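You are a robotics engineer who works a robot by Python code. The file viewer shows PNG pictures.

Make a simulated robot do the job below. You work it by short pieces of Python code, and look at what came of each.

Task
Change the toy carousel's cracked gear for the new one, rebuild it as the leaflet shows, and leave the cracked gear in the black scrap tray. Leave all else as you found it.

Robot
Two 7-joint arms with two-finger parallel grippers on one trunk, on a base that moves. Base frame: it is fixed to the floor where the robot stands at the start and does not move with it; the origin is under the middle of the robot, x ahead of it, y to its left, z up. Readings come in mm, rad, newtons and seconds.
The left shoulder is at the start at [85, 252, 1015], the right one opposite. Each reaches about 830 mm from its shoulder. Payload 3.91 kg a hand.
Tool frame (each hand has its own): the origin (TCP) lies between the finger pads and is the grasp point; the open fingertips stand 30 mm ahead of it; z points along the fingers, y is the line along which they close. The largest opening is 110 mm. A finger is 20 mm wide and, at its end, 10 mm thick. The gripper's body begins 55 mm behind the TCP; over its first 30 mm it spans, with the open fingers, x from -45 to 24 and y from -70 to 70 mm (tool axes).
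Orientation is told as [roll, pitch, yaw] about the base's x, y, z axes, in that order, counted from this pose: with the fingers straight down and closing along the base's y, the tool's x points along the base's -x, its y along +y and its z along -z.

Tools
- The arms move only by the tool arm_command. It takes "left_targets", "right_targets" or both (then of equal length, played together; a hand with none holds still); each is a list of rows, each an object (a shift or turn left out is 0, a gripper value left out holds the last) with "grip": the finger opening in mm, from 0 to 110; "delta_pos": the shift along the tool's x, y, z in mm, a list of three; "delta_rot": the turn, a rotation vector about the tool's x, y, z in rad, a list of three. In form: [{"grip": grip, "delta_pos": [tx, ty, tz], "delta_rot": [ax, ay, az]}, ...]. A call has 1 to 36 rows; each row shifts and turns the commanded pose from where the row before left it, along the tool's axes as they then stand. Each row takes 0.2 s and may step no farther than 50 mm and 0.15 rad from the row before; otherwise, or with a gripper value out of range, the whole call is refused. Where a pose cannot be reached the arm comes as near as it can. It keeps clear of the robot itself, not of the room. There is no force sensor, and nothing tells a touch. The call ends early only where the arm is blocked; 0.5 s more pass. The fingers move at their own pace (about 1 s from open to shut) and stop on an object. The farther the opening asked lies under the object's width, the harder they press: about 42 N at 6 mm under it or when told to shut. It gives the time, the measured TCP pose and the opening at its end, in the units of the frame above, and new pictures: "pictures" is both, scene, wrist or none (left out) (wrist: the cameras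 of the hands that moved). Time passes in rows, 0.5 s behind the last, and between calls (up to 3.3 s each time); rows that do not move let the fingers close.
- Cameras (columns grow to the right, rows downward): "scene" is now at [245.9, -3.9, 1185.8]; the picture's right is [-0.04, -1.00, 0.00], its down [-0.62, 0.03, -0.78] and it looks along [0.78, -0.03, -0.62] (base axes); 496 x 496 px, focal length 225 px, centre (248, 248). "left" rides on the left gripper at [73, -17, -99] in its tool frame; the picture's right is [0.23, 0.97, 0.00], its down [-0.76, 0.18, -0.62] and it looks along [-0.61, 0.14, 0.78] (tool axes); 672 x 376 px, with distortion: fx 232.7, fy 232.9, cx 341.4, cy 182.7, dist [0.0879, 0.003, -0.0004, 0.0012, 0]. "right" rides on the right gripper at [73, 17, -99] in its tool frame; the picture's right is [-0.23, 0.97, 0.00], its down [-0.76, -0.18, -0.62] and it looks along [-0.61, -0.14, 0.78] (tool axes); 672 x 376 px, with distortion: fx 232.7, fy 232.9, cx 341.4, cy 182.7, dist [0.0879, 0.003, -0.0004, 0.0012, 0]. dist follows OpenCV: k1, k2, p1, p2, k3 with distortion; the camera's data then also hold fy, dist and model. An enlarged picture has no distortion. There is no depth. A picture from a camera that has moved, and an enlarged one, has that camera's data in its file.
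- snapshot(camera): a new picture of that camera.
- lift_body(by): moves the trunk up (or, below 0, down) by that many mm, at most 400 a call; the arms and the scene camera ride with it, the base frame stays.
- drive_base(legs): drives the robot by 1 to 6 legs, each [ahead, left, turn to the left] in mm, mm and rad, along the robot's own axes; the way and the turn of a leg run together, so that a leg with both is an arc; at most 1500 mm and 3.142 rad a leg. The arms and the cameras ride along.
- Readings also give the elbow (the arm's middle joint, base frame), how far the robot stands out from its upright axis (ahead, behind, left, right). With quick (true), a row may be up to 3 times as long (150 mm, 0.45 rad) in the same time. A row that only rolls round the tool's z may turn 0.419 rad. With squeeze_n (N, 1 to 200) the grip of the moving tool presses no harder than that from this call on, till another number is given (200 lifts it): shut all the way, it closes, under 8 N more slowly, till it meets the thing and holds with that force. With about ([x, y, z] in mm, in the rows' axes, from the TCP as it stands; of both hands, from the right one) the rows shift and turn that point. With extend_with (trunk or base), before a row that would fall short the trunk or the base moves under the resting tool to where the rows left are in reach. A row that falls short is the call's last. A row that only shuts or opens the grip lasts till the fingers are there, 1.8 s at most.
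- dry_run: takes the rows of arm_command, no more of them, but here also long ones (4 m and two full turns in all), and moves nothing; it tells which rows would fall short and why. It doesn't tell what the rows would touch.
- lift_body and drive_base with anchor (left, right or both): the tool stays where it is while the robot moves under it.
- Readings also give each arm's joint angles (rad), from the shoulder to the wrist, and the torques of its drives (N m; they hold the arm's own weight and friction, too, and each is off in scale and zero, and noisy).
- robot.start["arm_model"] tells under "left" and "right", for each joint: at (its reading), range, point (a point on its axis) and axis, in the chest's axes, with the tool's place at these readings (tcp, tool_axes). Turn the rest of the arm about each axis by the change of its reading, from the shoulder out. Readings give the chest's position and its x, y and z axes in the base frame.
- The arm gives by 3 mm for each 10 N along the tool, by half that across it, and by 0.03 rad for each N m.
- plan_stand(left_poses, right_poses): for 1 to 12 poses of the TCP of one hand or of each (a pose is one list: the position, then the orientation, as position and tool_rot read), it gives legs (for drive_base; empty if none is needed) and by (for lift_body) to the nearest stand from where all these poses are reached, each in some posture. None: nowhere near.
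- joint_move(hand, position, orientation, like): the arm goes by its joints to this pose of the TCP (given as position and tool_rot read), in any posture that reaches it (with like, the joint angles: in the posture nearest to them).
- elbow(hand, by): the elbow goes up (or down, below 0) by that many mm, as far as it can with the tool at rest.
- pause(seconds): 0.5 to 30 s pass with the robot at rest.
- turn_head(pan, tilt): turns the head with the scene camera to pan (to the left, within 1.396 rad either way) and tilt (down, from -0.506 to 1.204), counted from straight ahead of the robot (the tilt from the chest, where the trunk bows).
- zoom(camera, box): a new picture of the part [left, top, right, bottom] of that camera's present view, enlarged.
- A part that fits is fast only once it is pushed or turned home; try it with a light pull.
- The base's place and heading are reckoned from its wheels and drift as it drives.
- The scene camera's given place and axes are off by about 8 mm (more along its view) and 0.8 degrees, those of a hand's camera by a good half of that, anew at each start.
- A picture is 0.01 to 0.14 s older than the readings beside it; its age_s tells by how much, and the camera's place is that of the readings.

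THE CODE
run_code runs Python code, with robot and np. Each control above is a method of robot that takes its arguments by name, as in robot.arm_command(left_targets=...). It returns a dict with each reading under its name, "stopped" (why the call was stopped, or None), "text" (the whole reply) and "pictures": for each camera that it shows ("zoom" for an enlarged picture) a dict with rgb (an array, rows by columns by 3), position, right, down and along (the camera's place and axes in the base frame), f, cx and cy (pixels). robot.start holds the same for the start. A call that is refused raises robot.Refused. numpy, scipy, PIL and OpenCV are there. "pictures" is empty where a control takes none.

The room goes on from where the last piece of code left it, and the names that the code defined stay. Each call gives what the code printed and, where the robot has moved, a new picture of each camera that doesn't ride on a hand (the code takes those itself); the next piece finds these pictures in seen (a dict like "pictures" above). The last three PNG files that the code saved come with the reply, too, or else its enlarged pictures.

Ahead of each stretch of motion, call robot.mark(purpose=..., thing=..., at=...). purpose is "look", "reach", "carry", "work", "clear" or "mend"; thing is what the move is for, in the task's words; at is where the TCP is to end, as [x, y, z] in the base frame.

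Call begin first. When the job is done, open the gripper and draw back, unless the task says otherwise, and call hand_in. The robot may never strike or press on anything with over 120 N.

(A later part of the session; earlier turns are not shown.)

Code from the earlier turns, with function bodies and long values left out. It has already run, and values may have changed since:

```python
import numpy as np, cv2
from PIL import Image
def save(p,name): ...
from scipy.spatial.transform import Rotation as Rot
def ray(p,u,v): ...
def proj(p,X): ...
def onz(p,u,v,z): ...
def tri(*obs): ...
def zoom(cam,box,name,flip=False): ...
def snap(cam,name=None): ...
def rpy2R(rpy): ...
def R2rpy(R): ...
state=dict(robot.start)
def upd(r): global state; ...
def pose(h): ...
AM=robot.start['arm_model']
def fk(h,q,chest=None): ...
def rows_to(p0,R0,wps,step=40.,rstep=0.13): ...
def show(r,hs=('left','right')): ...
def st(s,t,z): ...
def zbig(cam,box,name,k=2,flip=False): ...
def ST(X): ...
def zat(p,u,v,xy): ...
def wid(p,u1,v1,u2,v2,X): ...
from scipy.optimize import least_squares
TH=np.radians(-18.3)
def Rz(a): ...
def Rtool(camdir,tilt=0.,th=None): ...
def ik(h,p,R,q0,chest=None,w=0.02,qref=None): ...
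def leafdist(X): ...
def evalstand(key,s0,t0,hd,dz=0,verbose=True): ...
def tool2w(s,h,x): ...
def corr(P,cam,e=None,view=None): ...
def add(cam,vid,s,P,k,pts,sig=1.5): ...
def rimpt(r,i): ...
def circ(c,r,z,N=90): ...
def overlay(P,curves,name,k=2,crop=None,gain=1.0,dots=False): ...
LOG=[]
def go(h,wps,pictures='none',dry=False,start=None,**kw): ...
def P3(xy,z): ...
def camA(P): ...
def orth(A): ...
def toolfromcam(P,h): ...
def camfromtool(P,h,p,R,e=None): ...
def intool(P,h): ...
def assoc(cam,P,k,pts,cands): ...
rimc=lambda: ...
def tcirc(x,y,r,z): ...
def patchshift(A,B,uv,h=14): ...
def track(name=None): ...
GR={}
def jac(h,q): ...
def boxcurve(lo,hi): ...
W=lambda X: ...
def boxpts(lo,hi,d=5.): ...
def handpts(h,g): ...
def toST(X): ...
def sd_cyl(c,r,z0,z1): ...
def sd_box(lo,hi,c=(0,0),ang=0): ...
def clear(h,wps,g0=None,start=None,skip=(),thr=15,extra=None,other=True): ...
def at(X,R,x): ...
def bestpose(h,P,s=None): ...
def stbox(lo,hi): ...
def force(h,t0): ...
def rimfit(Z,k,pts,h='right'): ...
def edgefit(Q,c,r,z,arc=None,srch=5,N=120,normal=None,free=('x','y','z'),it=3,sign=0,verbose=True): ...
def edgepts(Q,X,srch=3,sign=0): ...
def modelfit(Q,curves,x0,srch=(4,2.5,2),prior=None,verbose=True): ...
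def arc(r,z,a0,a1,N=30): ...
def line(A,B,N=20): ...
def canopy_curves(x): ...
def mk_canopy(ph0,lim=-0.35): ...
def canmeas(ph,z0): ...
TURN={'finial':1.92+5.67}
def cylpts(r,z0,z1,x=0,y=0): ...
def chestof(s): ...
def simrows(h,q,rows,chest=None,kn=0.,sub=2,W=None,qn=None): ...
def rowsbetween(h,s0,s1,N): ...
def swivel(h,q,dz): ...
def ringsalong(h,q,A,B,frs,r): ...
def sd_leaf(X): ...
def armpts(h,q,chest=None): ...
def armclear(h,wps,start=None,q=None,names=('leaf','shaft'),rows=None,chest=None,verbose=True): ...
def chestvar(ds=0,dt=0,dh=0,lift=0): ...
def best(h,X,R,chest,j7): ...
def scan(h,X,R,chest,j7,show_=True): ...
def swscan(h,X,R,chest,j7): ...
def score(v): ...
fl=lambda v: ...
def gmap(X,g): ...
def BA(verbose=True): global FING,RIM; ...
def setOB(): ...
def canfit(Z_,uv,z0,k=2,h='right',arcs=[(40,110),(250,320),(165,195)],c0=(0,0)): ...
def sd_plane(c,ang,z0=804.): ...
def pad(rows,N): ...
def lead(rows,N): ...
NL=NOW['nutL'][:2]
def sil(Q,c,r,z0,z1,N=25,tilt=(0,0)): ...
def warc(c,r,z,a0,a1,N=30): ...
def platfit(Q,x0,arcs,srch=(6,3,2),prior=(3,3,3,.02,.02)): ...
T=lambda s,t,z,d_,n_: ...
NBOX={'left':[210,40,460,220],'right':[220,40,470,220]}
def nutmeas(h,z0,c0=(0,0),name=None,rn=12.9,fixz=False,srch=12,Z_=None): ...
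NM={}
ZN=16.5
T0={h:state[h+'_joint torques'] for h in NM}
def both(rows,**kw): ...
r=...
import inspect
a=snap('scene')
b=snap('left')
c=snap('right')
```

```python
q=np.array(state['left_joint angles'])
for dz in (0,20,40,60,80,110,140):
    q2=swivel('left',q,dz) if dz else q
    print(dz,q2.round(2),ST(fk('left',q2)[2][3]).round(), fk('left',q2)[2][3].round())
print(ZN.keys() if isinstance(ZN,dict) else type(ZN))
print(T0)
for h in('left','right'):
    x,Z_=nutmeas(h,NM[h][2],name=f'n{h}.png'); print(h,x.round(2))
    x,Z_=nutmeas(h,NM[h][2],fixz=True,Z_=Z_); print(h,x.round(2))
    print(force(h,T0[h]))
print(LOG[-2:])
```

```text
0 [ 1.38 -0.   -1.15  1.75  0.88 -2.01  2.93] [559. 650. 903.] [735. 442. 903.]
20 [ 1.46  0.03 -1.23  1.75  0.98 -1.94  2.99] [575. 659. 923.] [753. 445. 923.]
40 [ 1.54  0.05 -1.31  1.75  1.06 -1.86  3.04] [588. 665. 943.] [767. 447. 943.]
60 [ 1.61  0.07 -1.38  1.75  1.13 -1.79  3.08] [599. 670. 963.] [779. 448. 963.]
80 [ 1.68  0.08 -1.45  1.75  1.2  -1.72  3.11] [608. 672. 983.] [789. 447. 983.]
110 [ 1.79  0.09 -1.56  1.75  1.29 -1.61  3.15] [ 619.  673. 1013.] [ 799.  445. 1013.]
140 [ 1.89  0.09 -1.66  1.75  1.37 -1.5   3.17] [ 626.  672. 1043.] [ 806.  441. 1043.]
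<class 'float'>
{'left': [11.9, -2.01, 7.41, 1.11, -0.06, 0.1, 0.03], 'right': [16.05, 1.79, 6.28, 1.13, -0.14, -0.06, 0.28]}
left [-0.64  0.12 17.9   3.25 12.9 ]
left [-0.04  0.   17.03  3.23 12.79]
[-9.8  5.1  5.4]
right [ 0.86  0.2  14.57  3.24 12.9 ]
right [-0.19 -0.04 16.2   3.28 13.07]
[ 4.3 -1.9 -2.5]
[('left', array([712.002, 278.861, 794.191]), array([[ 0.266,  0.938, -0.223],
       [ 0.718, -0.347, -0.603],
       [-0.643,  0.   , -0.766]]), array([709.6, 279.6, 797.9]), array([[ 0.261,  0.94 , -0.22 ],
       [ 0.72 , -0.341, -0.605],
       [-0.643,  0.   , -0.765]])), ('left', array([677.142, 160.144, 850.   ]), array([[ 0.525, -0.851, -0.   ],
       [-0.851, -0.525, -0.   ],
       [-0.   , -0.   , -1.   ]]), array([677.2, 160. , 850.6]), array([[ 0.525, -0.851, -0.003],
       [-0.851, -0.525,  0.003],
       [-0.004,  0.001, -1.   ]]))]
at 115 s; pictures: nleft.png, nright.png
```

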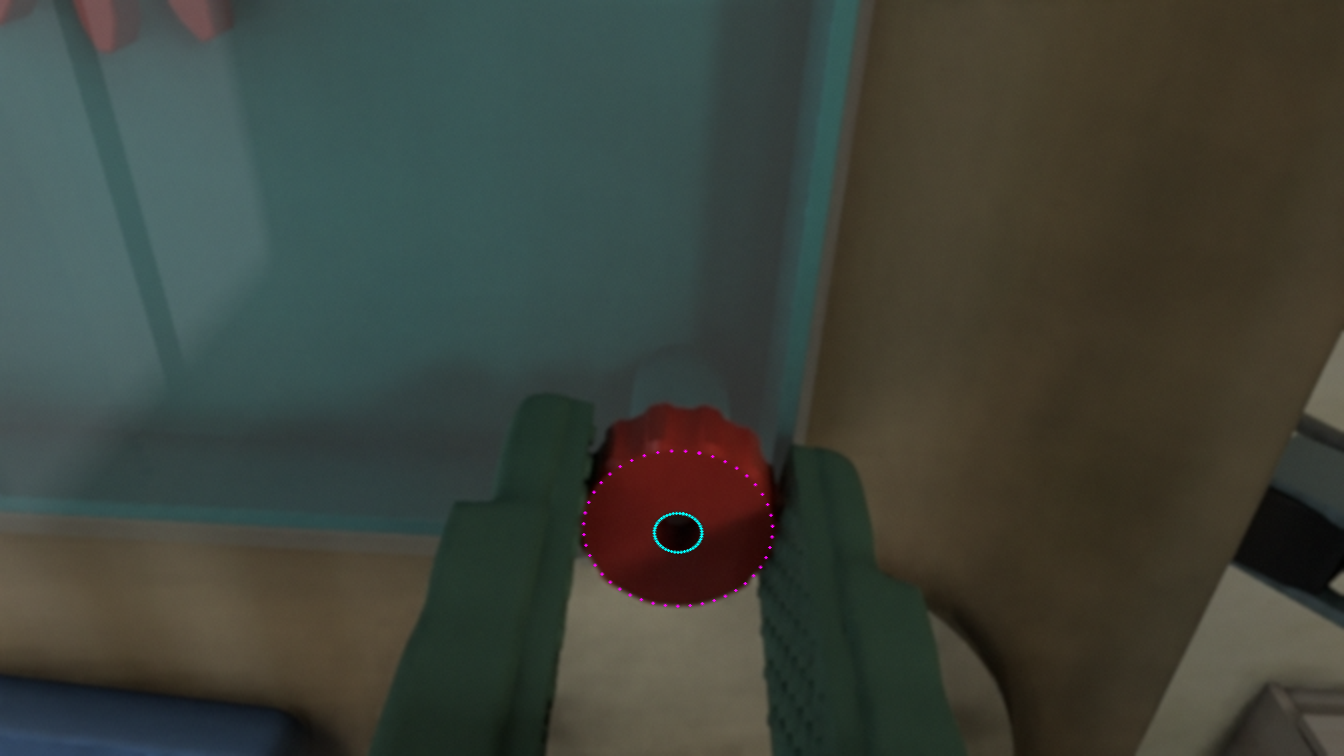

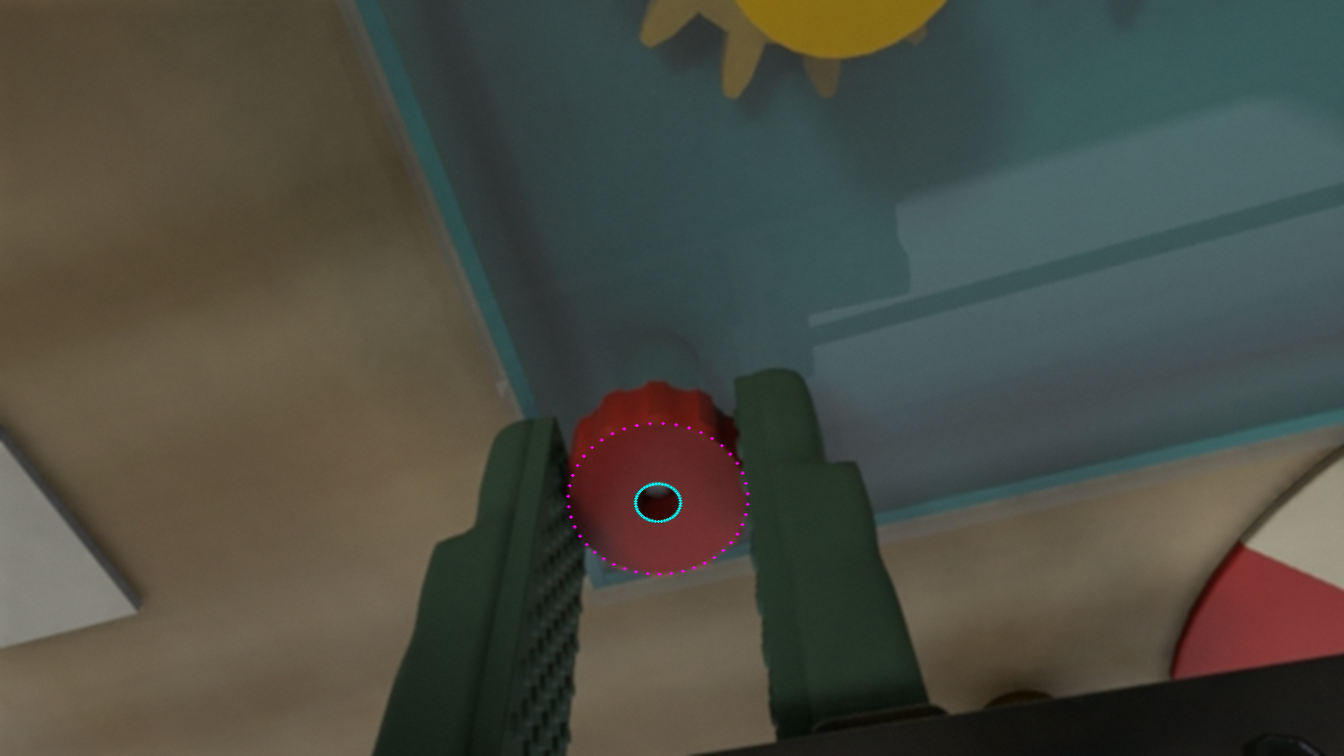

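```python
def roll(a,N,dz=0.,dxy=None):
    return [dict(delta_pos=[0,0,dz/N],delta_rot=[0,0,a/N]) for i in range(N)]
def dirof(h):
    p,R=pose(h); v=R[:,0]; return round(float((np.degrees(np.arctan2(v[1],v[0])-TH))%360),1)
print(dirof('left'),dirof('right'))
rows={'left':[dict(grip=36)]+roll(5.24,13),'right':[dict(grip=36)]+roll(5.24,13)}
print(robot.dry_run(left_targets=rows['left'],right_targets=rows['right'])['text'])
for h in rows: armclear(h,None,rows=rows[h][1:],names=('leaf','shaft','red','blue','platP'))
robot.mark(purpose='work',thing='red nuts',at=[678.,161.,826.])
r=both(rows); show(r); print(dirof('left'),dirof('right'),r['time'])
for h in('left','right'):
    x,Z_=nutmeas(h,NM[h][2],fixz=True,name=f'n{h}.png'); p,R=bestpose(h,Z_); print(h,x.round(2),(p+R@x[:3]).round(1), p.round(1))
    print(force(h,T0[h]))
```

```text
260.1 176.2
every row is in reach
arm clear {'leaf': (323, 0), 'shaft': (94, 0), 'red': (34, 0), 'blue': (147, 0), 'platP': (131, 0), 'right': (173, 0)} min joint margins [1.06 0.42 0.89 0.76 1.48 0.05 0.43] end q [ 1.91  0.08 -1.67  1.75  1.38 -1.49 -2.06] elb [ 627.  671. 1048.]
arm clear {'leaf': (20, 0), 'shaft': (129, 0), 'red': (514, 0), 'blue': (350, 0), 'platP': (343, 0), 'left': (173, 0)} min joint margins [0.91 1.19 0.75 0.92 1.26 0.68 0.13] end q [ 2.04  0.8  -1.79  1.59 -1.6   1.33  2.87] elb [ 486.  -39. 1091.]
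left [676.9 161.9 828.3] [ 0.    -0.006  2.111] grip 35.8 q [ 1.95  0.08 -1.72  1.75  1.42 -1.44 -2.07] elb [ 810.  439. 1061.]
right [ 735.2 -103.6  825.8] [-0.001 -0.002  0.649] grip 36.1 q [ 2.03  0.8  -1.79  1.59 -1.61  1.32  2.88] elb [ 449. -192. 1090.]
319.3 235.5 118.8
left [ 0.61 -0.47 17.03  3.26 12.87] [678.6 161.5 810.2] [677.9 161.7 827.2]
[ 1.2 -1.   0.2]
right [-0.52  0.26 16.2   3.3  13.12] [ 736.  -103.3  808.8] [ 735.7 -103.8  825. ]
[-0.2  0.3  1.3]
at 119 s; pictures: scene, nleft.png, nright.png
```

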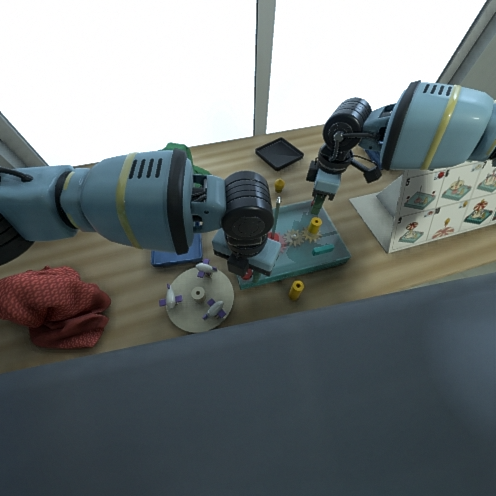

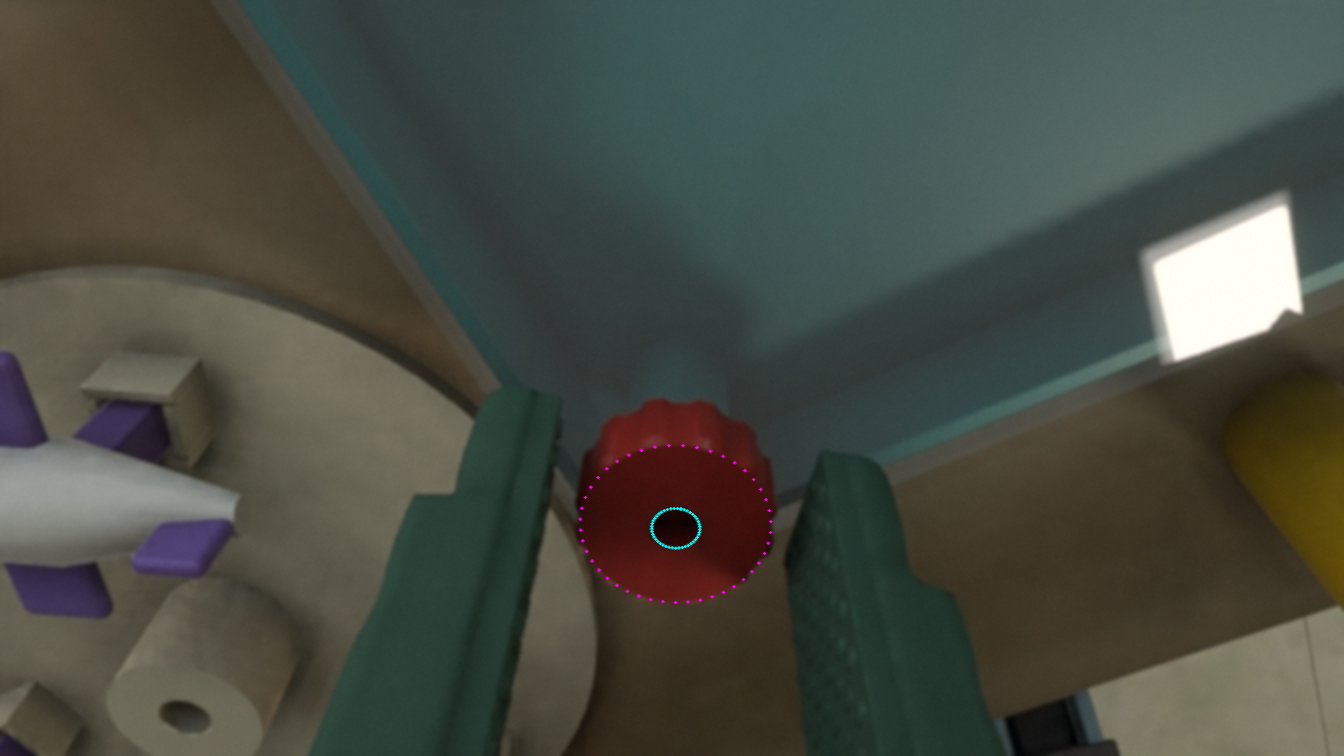

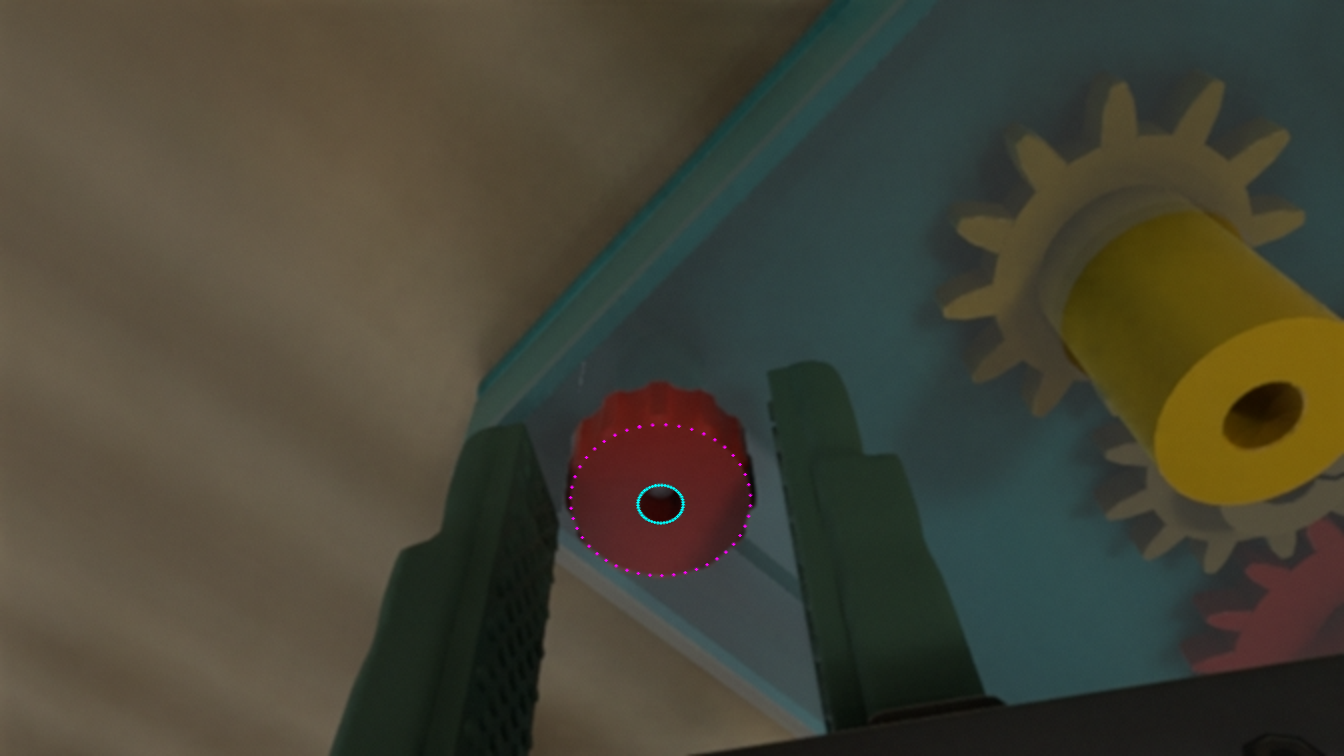

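```python
TURN['left']=TURN['right']=5.24
SA={'left':5.0,'right':5.44}
def trimrow(h,x,grip,dz=0.,k=1.0):
    return dict(delta_pos=[float(k*x[0]),float(k*x[1]),float(dz)],grip=grip)
XN={'left':np.array([0.61,-0.47]),'right':np.array([-0.52,0.26])}
rows={h:[dict(grip=0)]+roll(-SA[h],13,-SA[h]/6.283)+[dict(grip=36)]+roll(SA[h],13) for h in SA}
print(robot.dry_run(left_targets=rows['left'],right_targets=rows['right'])['text'])
for h in rows: armclear(h,None,rows=rows[h][1:14],names=('leaf','shaft','red','blue','platP'))
robot.mark(purpose='work',thing='red nuts',at=[678.,161.,828.])
r=both(rows); show(r); print(dirof('left'),dirof('right'),r['time'])
for h in('left','right'):
    TURN[h]+=SA[h]
    x,Z_=nutmeas(h,NM[h][2],fixz=True,name=f'n{h}.png'); p,R=bestpose(h,Z_); print(h,x.round(2),(p+R@x[:3]).round(1), p.round(1)); XN[h]=x
    print(force(h,T0[h]))
```

```text
every row is in reach
arm clear {'leaf': (324, 0), 'shaft': (97, 0), 'red': (70, 12), 'blue': (168, 12), 'platP': (164, 12), 'right': (174, 0)} min joint margins [1.04 0.46 0.87 0.76 1.46 0.18 0.2 ] end q [ 1.57  0.06 -1.34  1.75  1.09 -1.83  2.8 ] elb [592. 668. 954.]
arm clear {'leaf': (22, 0), 'shaft': (128, 0), 'red': (514, 0), 'blue': (351, 0), 'platP': (343, 0), 'left': (174, 0)} min joint margins [0.9  1.2  0.74 0.92 1.26 0.69 0.45] end q [ 2.06  0.79 -1.83  1.59 -1.59  1.3  -2.56] elb [ 486.  -37. 1100.]
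left [677.5 161.3 829.4] [ 0.008 -0.004  2.114] grip 35.9 q [ 1.96  0.08 -1.72  1.76  1.42 -1.44 -2.07] elb [ 807.  440. 1064.]
right [ 736.5 -102.7  826.1] [ 0.001 -0.002  0.651] grip 36.1 q [ 2.02  0.8  -1.76  1.59 -1.61  1.34  2.88] elb [ 446. -189. 1092.]
319.4 235.6 125.5
left [ 1.01 -0.04 17.03  3.23 12.78] [678.6 161.5 812. ] [678.2 162.4 829. ]
[ 2.5 -0.4 -0.3]
right [ 0.52 -0.02 16.2   3.27 13.01] [ 735.5 -103.1  810.5] [ 735.9 -102.8  826.8]
[ 0.8 -0.5 -0.5]
at 126 s; pictures: scene, nleft.png, nright.png
```

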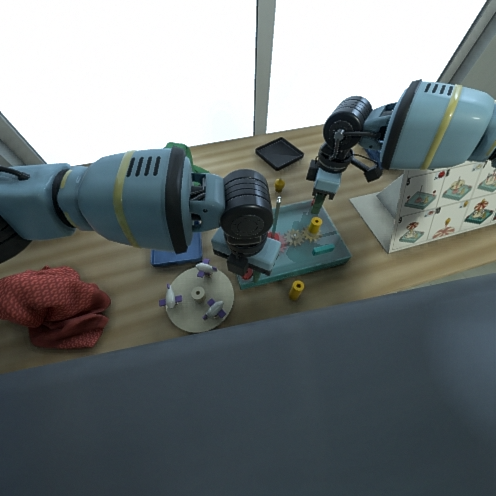

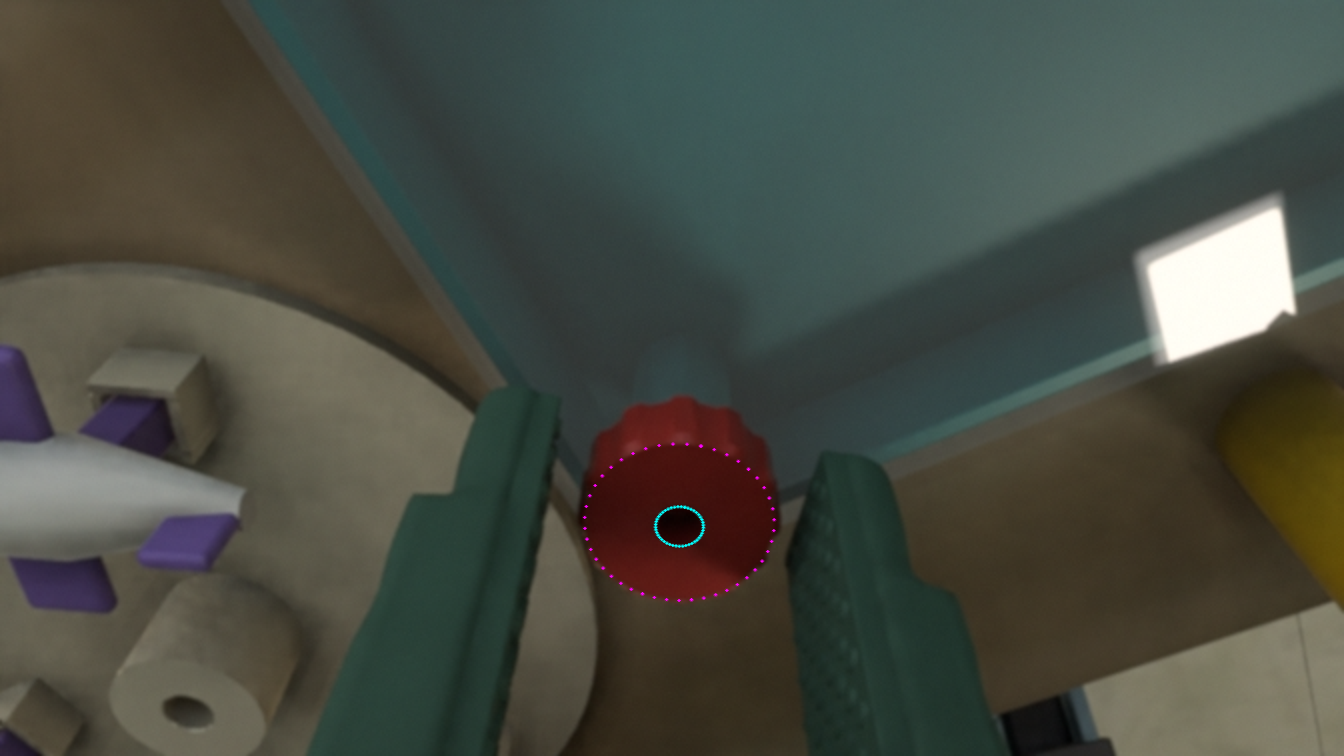

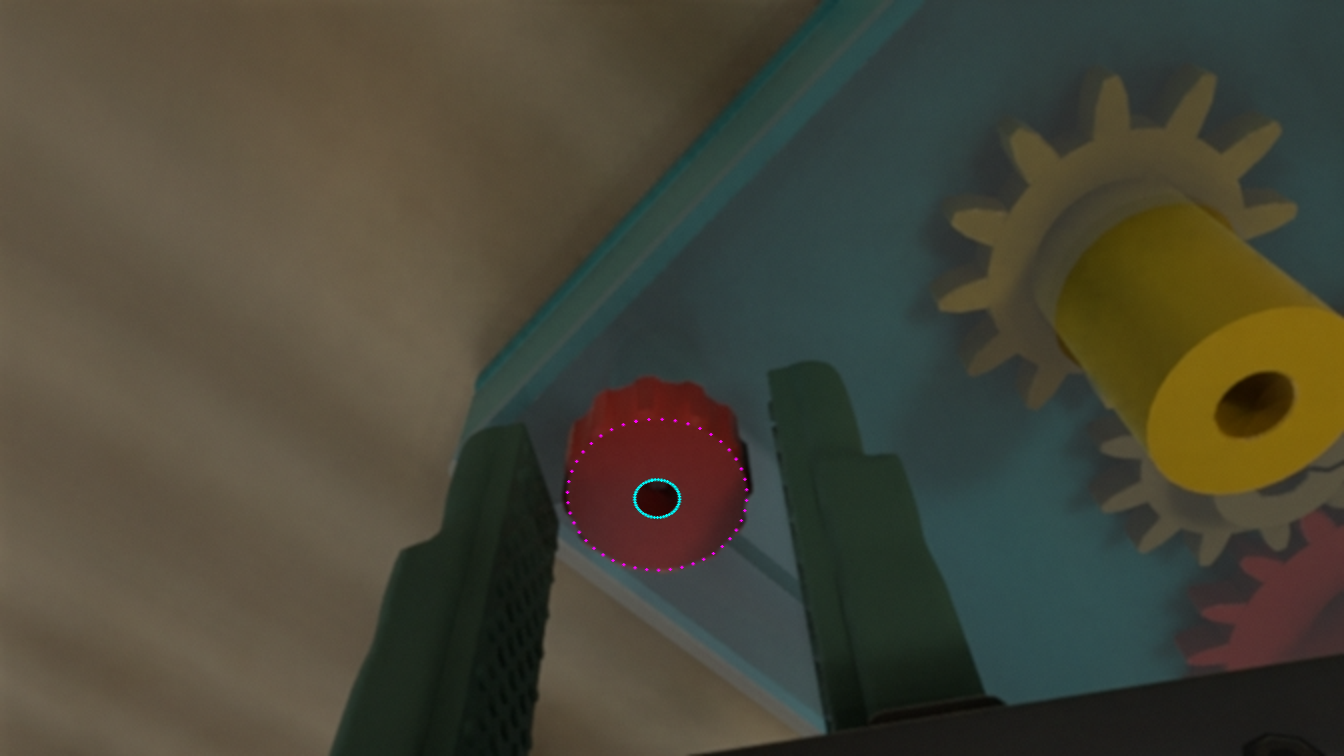

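```python
rows={h:[dict(grip=0)]+roll(-SA[h],13,-SA[h]/6.283) for h in SA}
robot.mark(purpose='work',thing='red nuts',at=[678.,161.,829.])
r=both(rows); show(r); print(dirof('left'),dirof('right'),r['time'])
FULL=[100,0,572,266]
ENDP={}
for h in('left','right'):
    TURN[h]+=SA[h]
    x,Z_=nutmeas(h,NM[h][2],fixz=True); p,R=bestpose(h,Z_); print(h,x.round(2),(p+R@x[:3]).round(1), p.round(1)); XN[h]=x
    print(force(h,T0[h]))
    ENDP[h]=[(zbig(h,[0,0,672,376],f'e{h}.png',k=1.5),dict(state))]
print(TURN)
```

```text
left [679.2 161.6 829.2] [ 0.005 -0.004  0.835] grip 26.5 q [ 1.59  0.06 -1.35  1.75  1.11 -1.82  2.82] elb [778. 446. 957.]
right [ 735.2 -102.6  828.2] [ 0.002 -0.003 -0.19 ] grip 26.4 q [ 2.05  0.8  -1.8   1.6  -1.6   1.32 -2.56] elb [ 449. -190. 1094.]
246.1 187.4 129.7
left [ 1.16 -0.12 17.03  3.21 12.68] [678.4 159.5 812.2] [679.1 160.3 829.2]
[-3.9 -1.1  3.1]
right [-0.   -0.05 16.2   3.26 13.03] [ 735.5 -103.1  811.6] [ 735.4 -103.1  827.8]
[ 0.5 -0.1  5.4]
{'finial': 30.550000000000004, 'nuts': 5.24, 'left': 15.24, 'right': 16.12}
at 130 s; pictures: scene, eleft.png, eright.png
```

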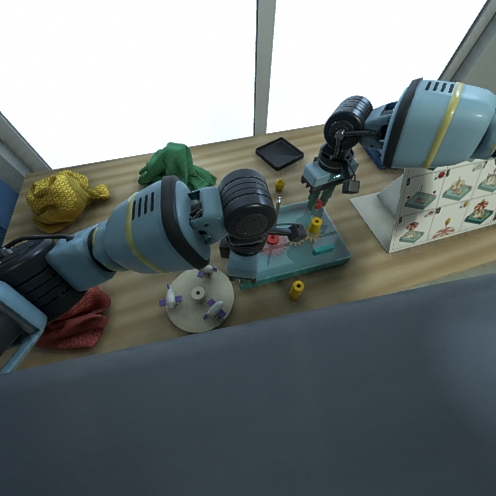

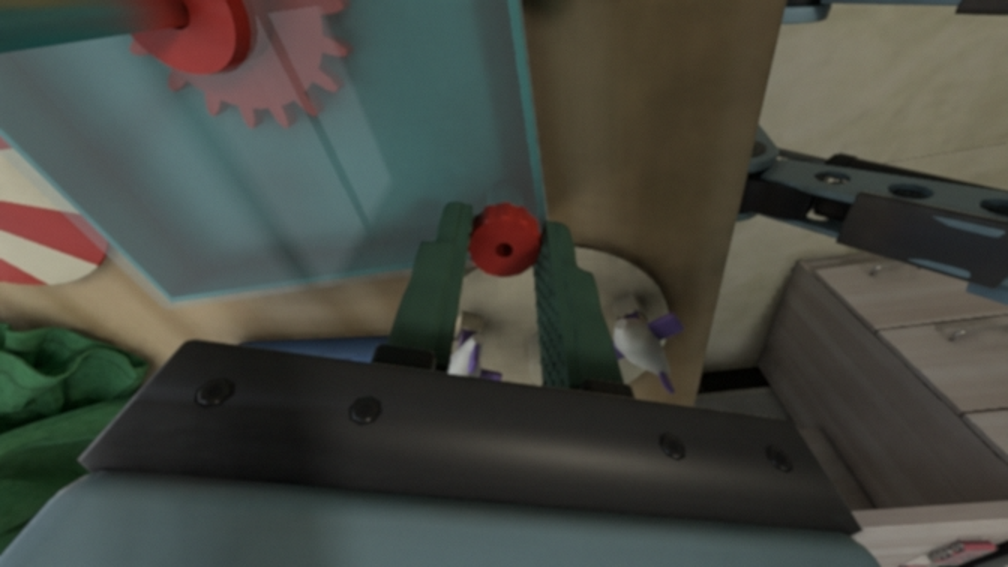

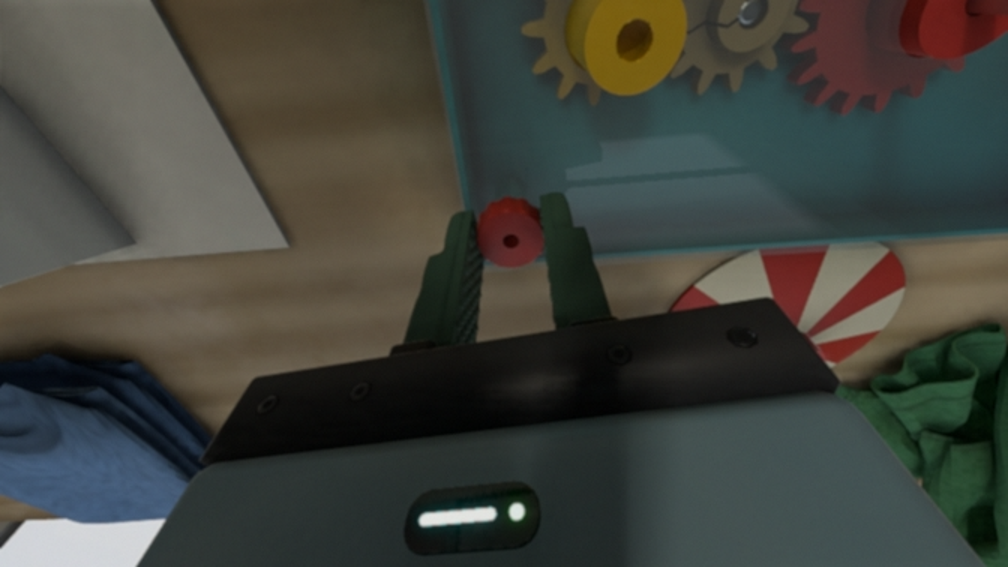

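```python
FEAT={'left':[((250,112),772),((325,75),772),((205,55),800),((172,298),790),((640,338),790),((666,325),780),((88,245),762),((545,200),790)],
      'right':[((634,42),824),((738,25),781),((850,98),772),((286,243),760),((885,265),765),((715,78),772),((545,60),772),((466,205),790),((132,243),760)]}
def risefit(h,A,B):
    sA=A[1]; p,R=np.array(sA[h+'_position']),rpy2R(sA[h+'_tool_rot'])
    Q=camfromtool(A[0],h,p,R); k=A[0]['rgb'].shape[1]/1008; X=[];U=[]
    for (u,v),z in FEAT[h]:
        uv=np.array([u*k,v*k]); d,c=patchshift(A[0]['rgb'],B[0]['rgb'],uv,h=10)
        if c>0.8: X.append(onz(Q,uv[0],uv[1],z)); U.append(uv+d)
    X=np.array(X);U=np.array(U)
    def f(e): return np.r_[(proj(camfromtool(B[0],h,p+e[:3],Rot.from_rotvec(e[3:]).as_matrix()@R),X)-U).ravel(),e[3:]/0.004*0.15]
    s=least_squares(f,np.zeros(6),loss='soft_l1',f_scale=0.3); print(h,'n',len(X),'shift',s.x[:3].round(2),'rot',s.x[3:].round(4),'rms',np.sqrt(np.mean(s.fun**2)).round(2)); return s.x
BIAS=1.5
rows={h:[dict(grip=36)]+roll(SA[h],13)+[dict(grip=0)]+roll(-SA[h],13,-SA[h]/6.283) for h in SA}
rows['left'][13]['delta_pos'][0]+=0.6
for h in rows:
    for row in rows[h][-4:]: row['delta_pos'][2]-=BIAS/4
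robot.mark(purpose='work',thing='red nuts',at=[678.,161.,831.])
r=both(rows); show(r); print(dirof('left'),dirof('right'),r['time'])
for h in('left','right'):
    TURN[h]+=SA[h]
    x,Z_=nutmeas(h,NM[h][2],fixz=True); p,R=bestpose(h,Z_); print(h,x.round(2),(p+R@x[:3]).round(1), p.round(1)); XN[h]=x
    print(force(h,T0[h]))
    ENDP[h].append((zbig(h,[0,0,672,376],f'e{h}.png',k=1.5),dict(state)))
    risefit(h,ENDP[h][-2],ENDP[h][-1])
print(TURN)
```

```text
left [678.3 161.  833. ] [0.002 0.004 0.839] grip 26.4 q [ 1.59  0.07 -1.35  1.76  1.12 -1.82  2.83] elb [776. 447. 958.]
right [ 736.1 -104.3  830.6] [ 0.003  0.005 -0.19 ] grip 26.7 q [ 2.06  0.79 -1.8   1.59 -1.58  1.33 -2.57] elb [ 449. -188. 1098.]
246.4 187.4 136.6
left [ 1.22 -0.18 17.03  3.2  12.68] [677.7 159.5 814.8] [678.5 160.6 831.8]
[-3.1  1.   5.1]
left n 8 shift [0.   0.25 1.47] rot [-0.004 -0.001 -0.001] rms 1.42
right [ 1.06  0.27 16.2   3.2  12.8 ] [ 735.  -103.3  814.2] [ 736.1 -103.9  830.4]
[ 5.4 -1.8 -1. ]
right n 8 shift [-0.24  0.14  3.18] rot [-0.002  0.002  0.004] rms 0.54
{'finial': 30.550000000000004, 'nuts': 5.24, 'left': 20.240000000000002, 'right': 21.560000000000002}
at 137 s; pictures: scene, eleft.png, eright.png
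```

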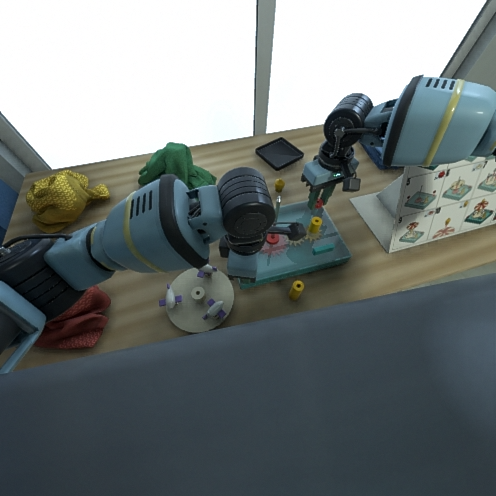

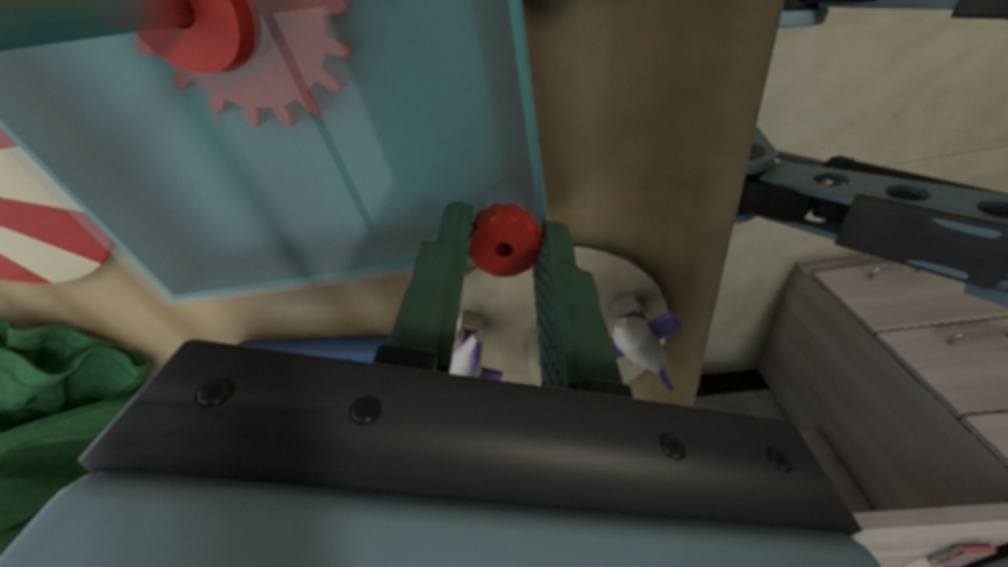

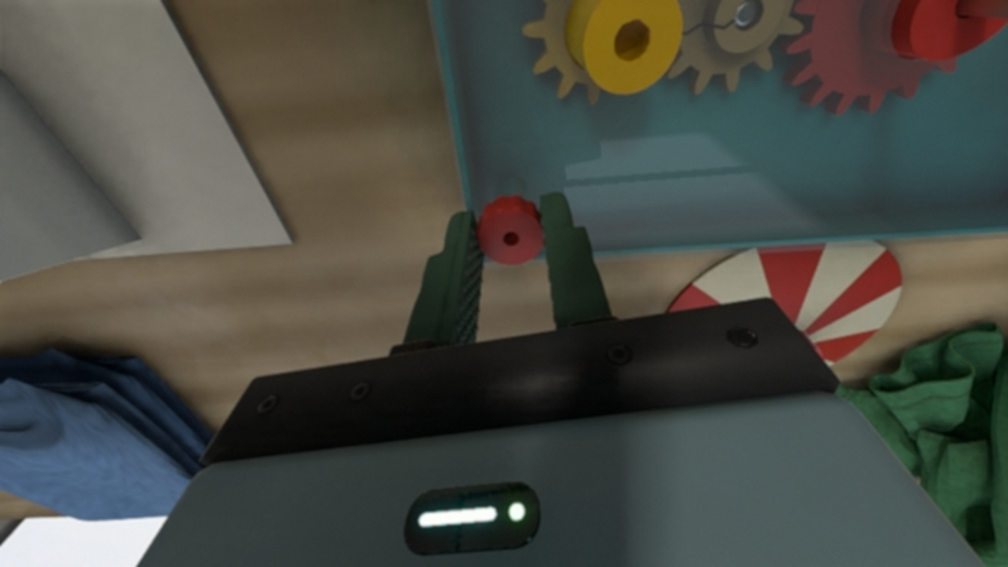

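```python
FEAT={'left':[((250,112),772),((325,75),772),((205,60),800),((172,296),790),((183,80),772),((215,102),772),((287,118),772),((338,48),772),((150,40),800),((240,40),800)],
      'right':[((634,42),824),((738,25),781),((850,98),772),((715,78),772),((545,60),772),((590,90),772),((640,88),824),((680,50),824),((810,75),772),((910,40),800),((912,88),772)]}
FEATD={'left':[((640,338),790),((666,325),780),((88,245),762),((625,310),778),((470,325),778)],'right':[((286,243),760),((885,265),765),((132,243),760),((800,262),765),((700,295),765)]}
NUV={'left':(504,249),'right':(511,240)}
def risefit(h,A,B,F,zA):
    sA=A[1]; p,R=np.array(sA[h+'_position']),rpy2R(sA[h+'_tool_rot'])
    Q=camfromtool(A[0],h,p,R); k=A[0]['rgb'].shape[1]/1008; X=[];U=[]
    for (u,v),z in F:
        uv=np.array([u*k,v*k]); d,c=patchshift(A[0]['rgb'],B[0]['rgb'],uv,h=9)
        if c>0.8: X.append(onz(Q,uv[0],uv[1],z)); U.append(uv+d)
    X=np.array(X);U=np.array(U)
    cam=lambda e:camfromtool(B[0],h,p+e[:3],Rot.from_rotvec(e[3:]).as_matrix()@R)
    def f(e): return np.r_[(proj(cam(e),X)-U).ravel(),e[3:]/0.004*0.15]
    s=least_squares(f,np.zeros(6),loss='soft_l1',f_scale=0.3)
    uv=np.array(NUV[h])*k; d,c=patchshift(A[0]['rgb'],B[0]['rgb'],uv,h=7); XA=onz(Q,uv[0],uv[1],zA)
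    zs=np.arange(-3,8,0.05); e=[np.linalg.norm(proj(cam(s.x),XA+[0,0,z])-(uv+d)) for z in zs]
    print(h,'n',len(X),'shift',s.x[:3].round(2),'rot',s.x[3:].round(4),'rms',np.sqrt(np.mean(s.fun**2)).round(2),'nut d',d.round(2),'nut rise',zs[np.argmin(e)].round(2),'res',np.min(e).round(2)); return s.x
for h in('left','right'):
    print(ENDP[h][0][0]['rgb'].shape)
    risefit(h,ENDP[h][0],ENDP[h][1],FEAT[h],812); risefit(h,ENDP[h][0],ENDP[h][1],FEAT[h]+FEATD[h],812)
    zbig(h,NBOX[h],f'n{h}.png',k=2)
track()
```

```text
(378, 672, 3)
left n 10 shift [-0.09  0.01  0.62] rot [-0.008 -0.003  0.004] rms 0.28 nut d [-0.02 -0.14] nut rise 0.3 res 0.09
left n 15 shift [0.09 0.13 1.48] rot [-0.004 -0.001 -0.   ] rms 0.37 nut d [-0.02 -0.14] nut rise 1.5 res 0.13
(378, 672, 3)
right n 10 shift [-0.56  0.11  3.19] rot [-0.001  0.001  0.003] rms 0.34 nut d [ 0.17 -1.61] nut rise 0.6 res 0.07
right n 15 shift [-0.46  0.19  3.31] rot [-0.003 -0.     0.004] rms 1.1 nut d [ 0.17 -1.61] nut rise 0.85 res 0.09
wFR [-0.57 -1.15] 0.85 | blueFR [ -1.4  -14.27] 0.83 | foot [ 0.87 -1.97] 0.99 |
at 137 s; pictures: nleft.png, nright.png, trk.png
```

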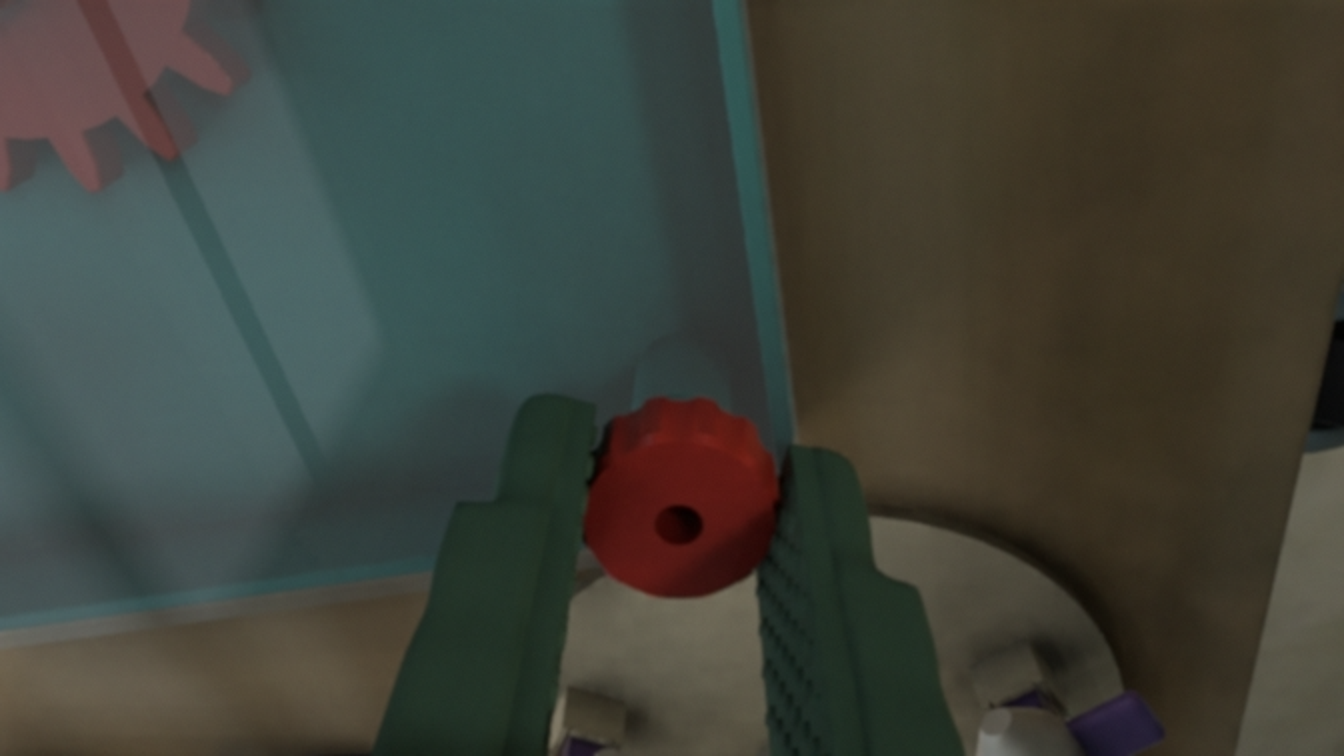

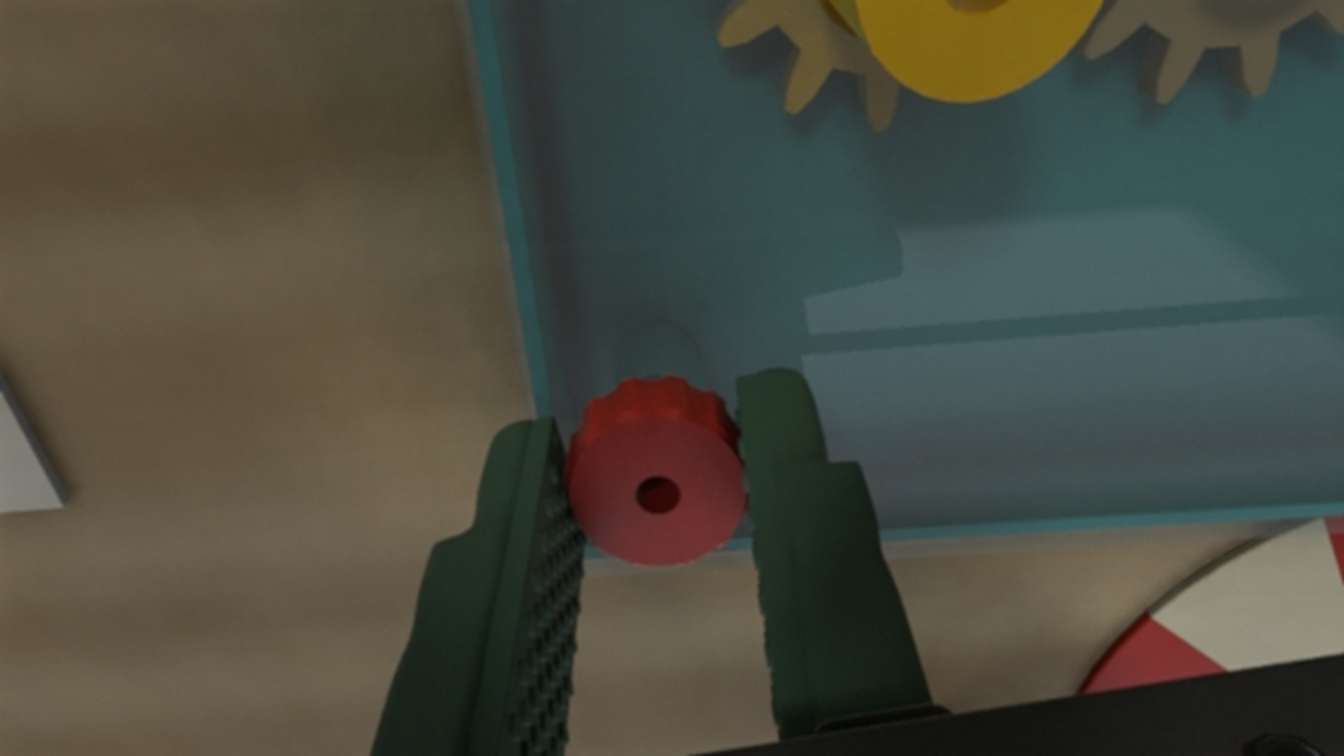

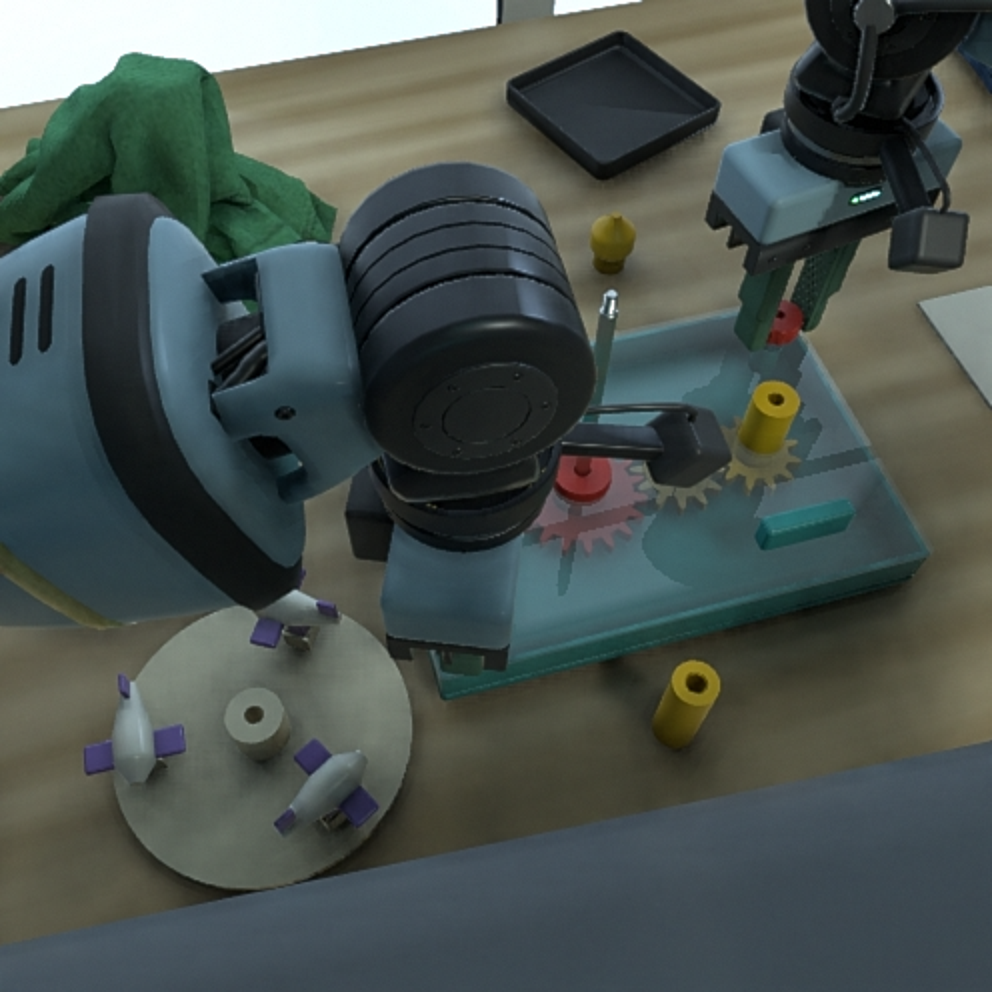

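```python
def cycle(hs,bias=1.5,back=1.5,trim={}):
    rows={h:[dict(grip=36)]+roll(SA[h],13,back)+[dict(grip=0)]+roll(-SA[h],13,-SA[h]/6.283) for h in hs}
    for h in rows:
        for row in rows[h][-4:]: row['delta_pos'][2]-=bias/4
        if h in trim: rows[h][13]['delta_pos'][0]+=trim[h][0]; rows[h][13]['delta_pos'][1]+=trim[h][1]
    r=both(rows); show(r); print(dirof('left'),dirof('right'),r['time'])
    for h in hs:
        TURN[h]+=SA[h]
        x,Z_=nutmeas(h,NM[h][2],fixz=True,name=f'n{h}.png'); p,R=bestpose(h,Z_); print(h,x.round(2),(p+R@x[:3]).round(1), p.round(1)); XN[h]=x
        print(force(h,T0[h]))
        ENDP[h].append((robot.zoom(camera=h,box=[0,0,672,376])['pictures']['zoom'],dict(state)))
        risefit(h,ENDP[h][-2],ENDP[h][-1],FEAT[h],812); risefit(h,ENDP[h][-2],ENDP[h][-1],FEAT[h]+FEATD[h],812)
    print({k:round(v/6.283,2) for k,v in TURN.items()})
robot.mark(purpose='work',thing='red nuts',at=[678.,161.,832.])
cycle(('left','right'))
```

```text
left [679.6 162.2 834.4] [-0.001  0.004  0.837] grip 24.9 q [ 1.61  0.07 -1.36  1.76  1.14 -1.8   2.83] elb [780. 448. 964.]
right [ 735.5 -102.5  832.6] [ 0.002 -0.006 -0.19 ] grip 26.8 q [ 2.06  0.8  -1.8   1.6  -1.6   1.32 -2.56] elb [ 447. -191. 1096.]
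246.3 187.4 143.4
left [ 1.76 -0.2  17.03  3.23 12.66] [678.4 160.4 816.5] [679.4 161.9 833.5]
[-2.9  1.2  1.6]
left n 10 shift [0.82 0.03 2.96] rot [ 0.001  0.003 -0.004] rms 0.31 nut d [ 0.15 -0.85] nut rise 2.7 res 0.99
left n 15 shift [0.46 0.26 2.85] rot [-0.003  0.001 -0.004] rms 0.38 nut d [ 0.15 -0.85] nut rise 2.55 res 0.36
right [ 2.19  0.35 16.2   3.19 12.72] [ 733.7 -102.5  816.6] [ 735.7 -103.3  832.8]
[-0.8  1.  -1.8]
right n 10 shift [ 0.19 -0.13  2.09] rot [ 0.003 -0.007 -0.005] rms 0.24 nut d [-0.3 -1.6] nut rise 0.8 res 0.2
right n 15 shift [ 0.32 -0.01  2.23] rot [ 0.001 -0.009 -0.003] rms 1.7 nut d [-0.3 -1.6] nut rise 1.15 res 0.05
{'finial': 4.86, 'nuts': 0.83, 'left': 4.02, 'right': 4.3}
at 143 s; pictures: scene, nleft.png, nright.png
```

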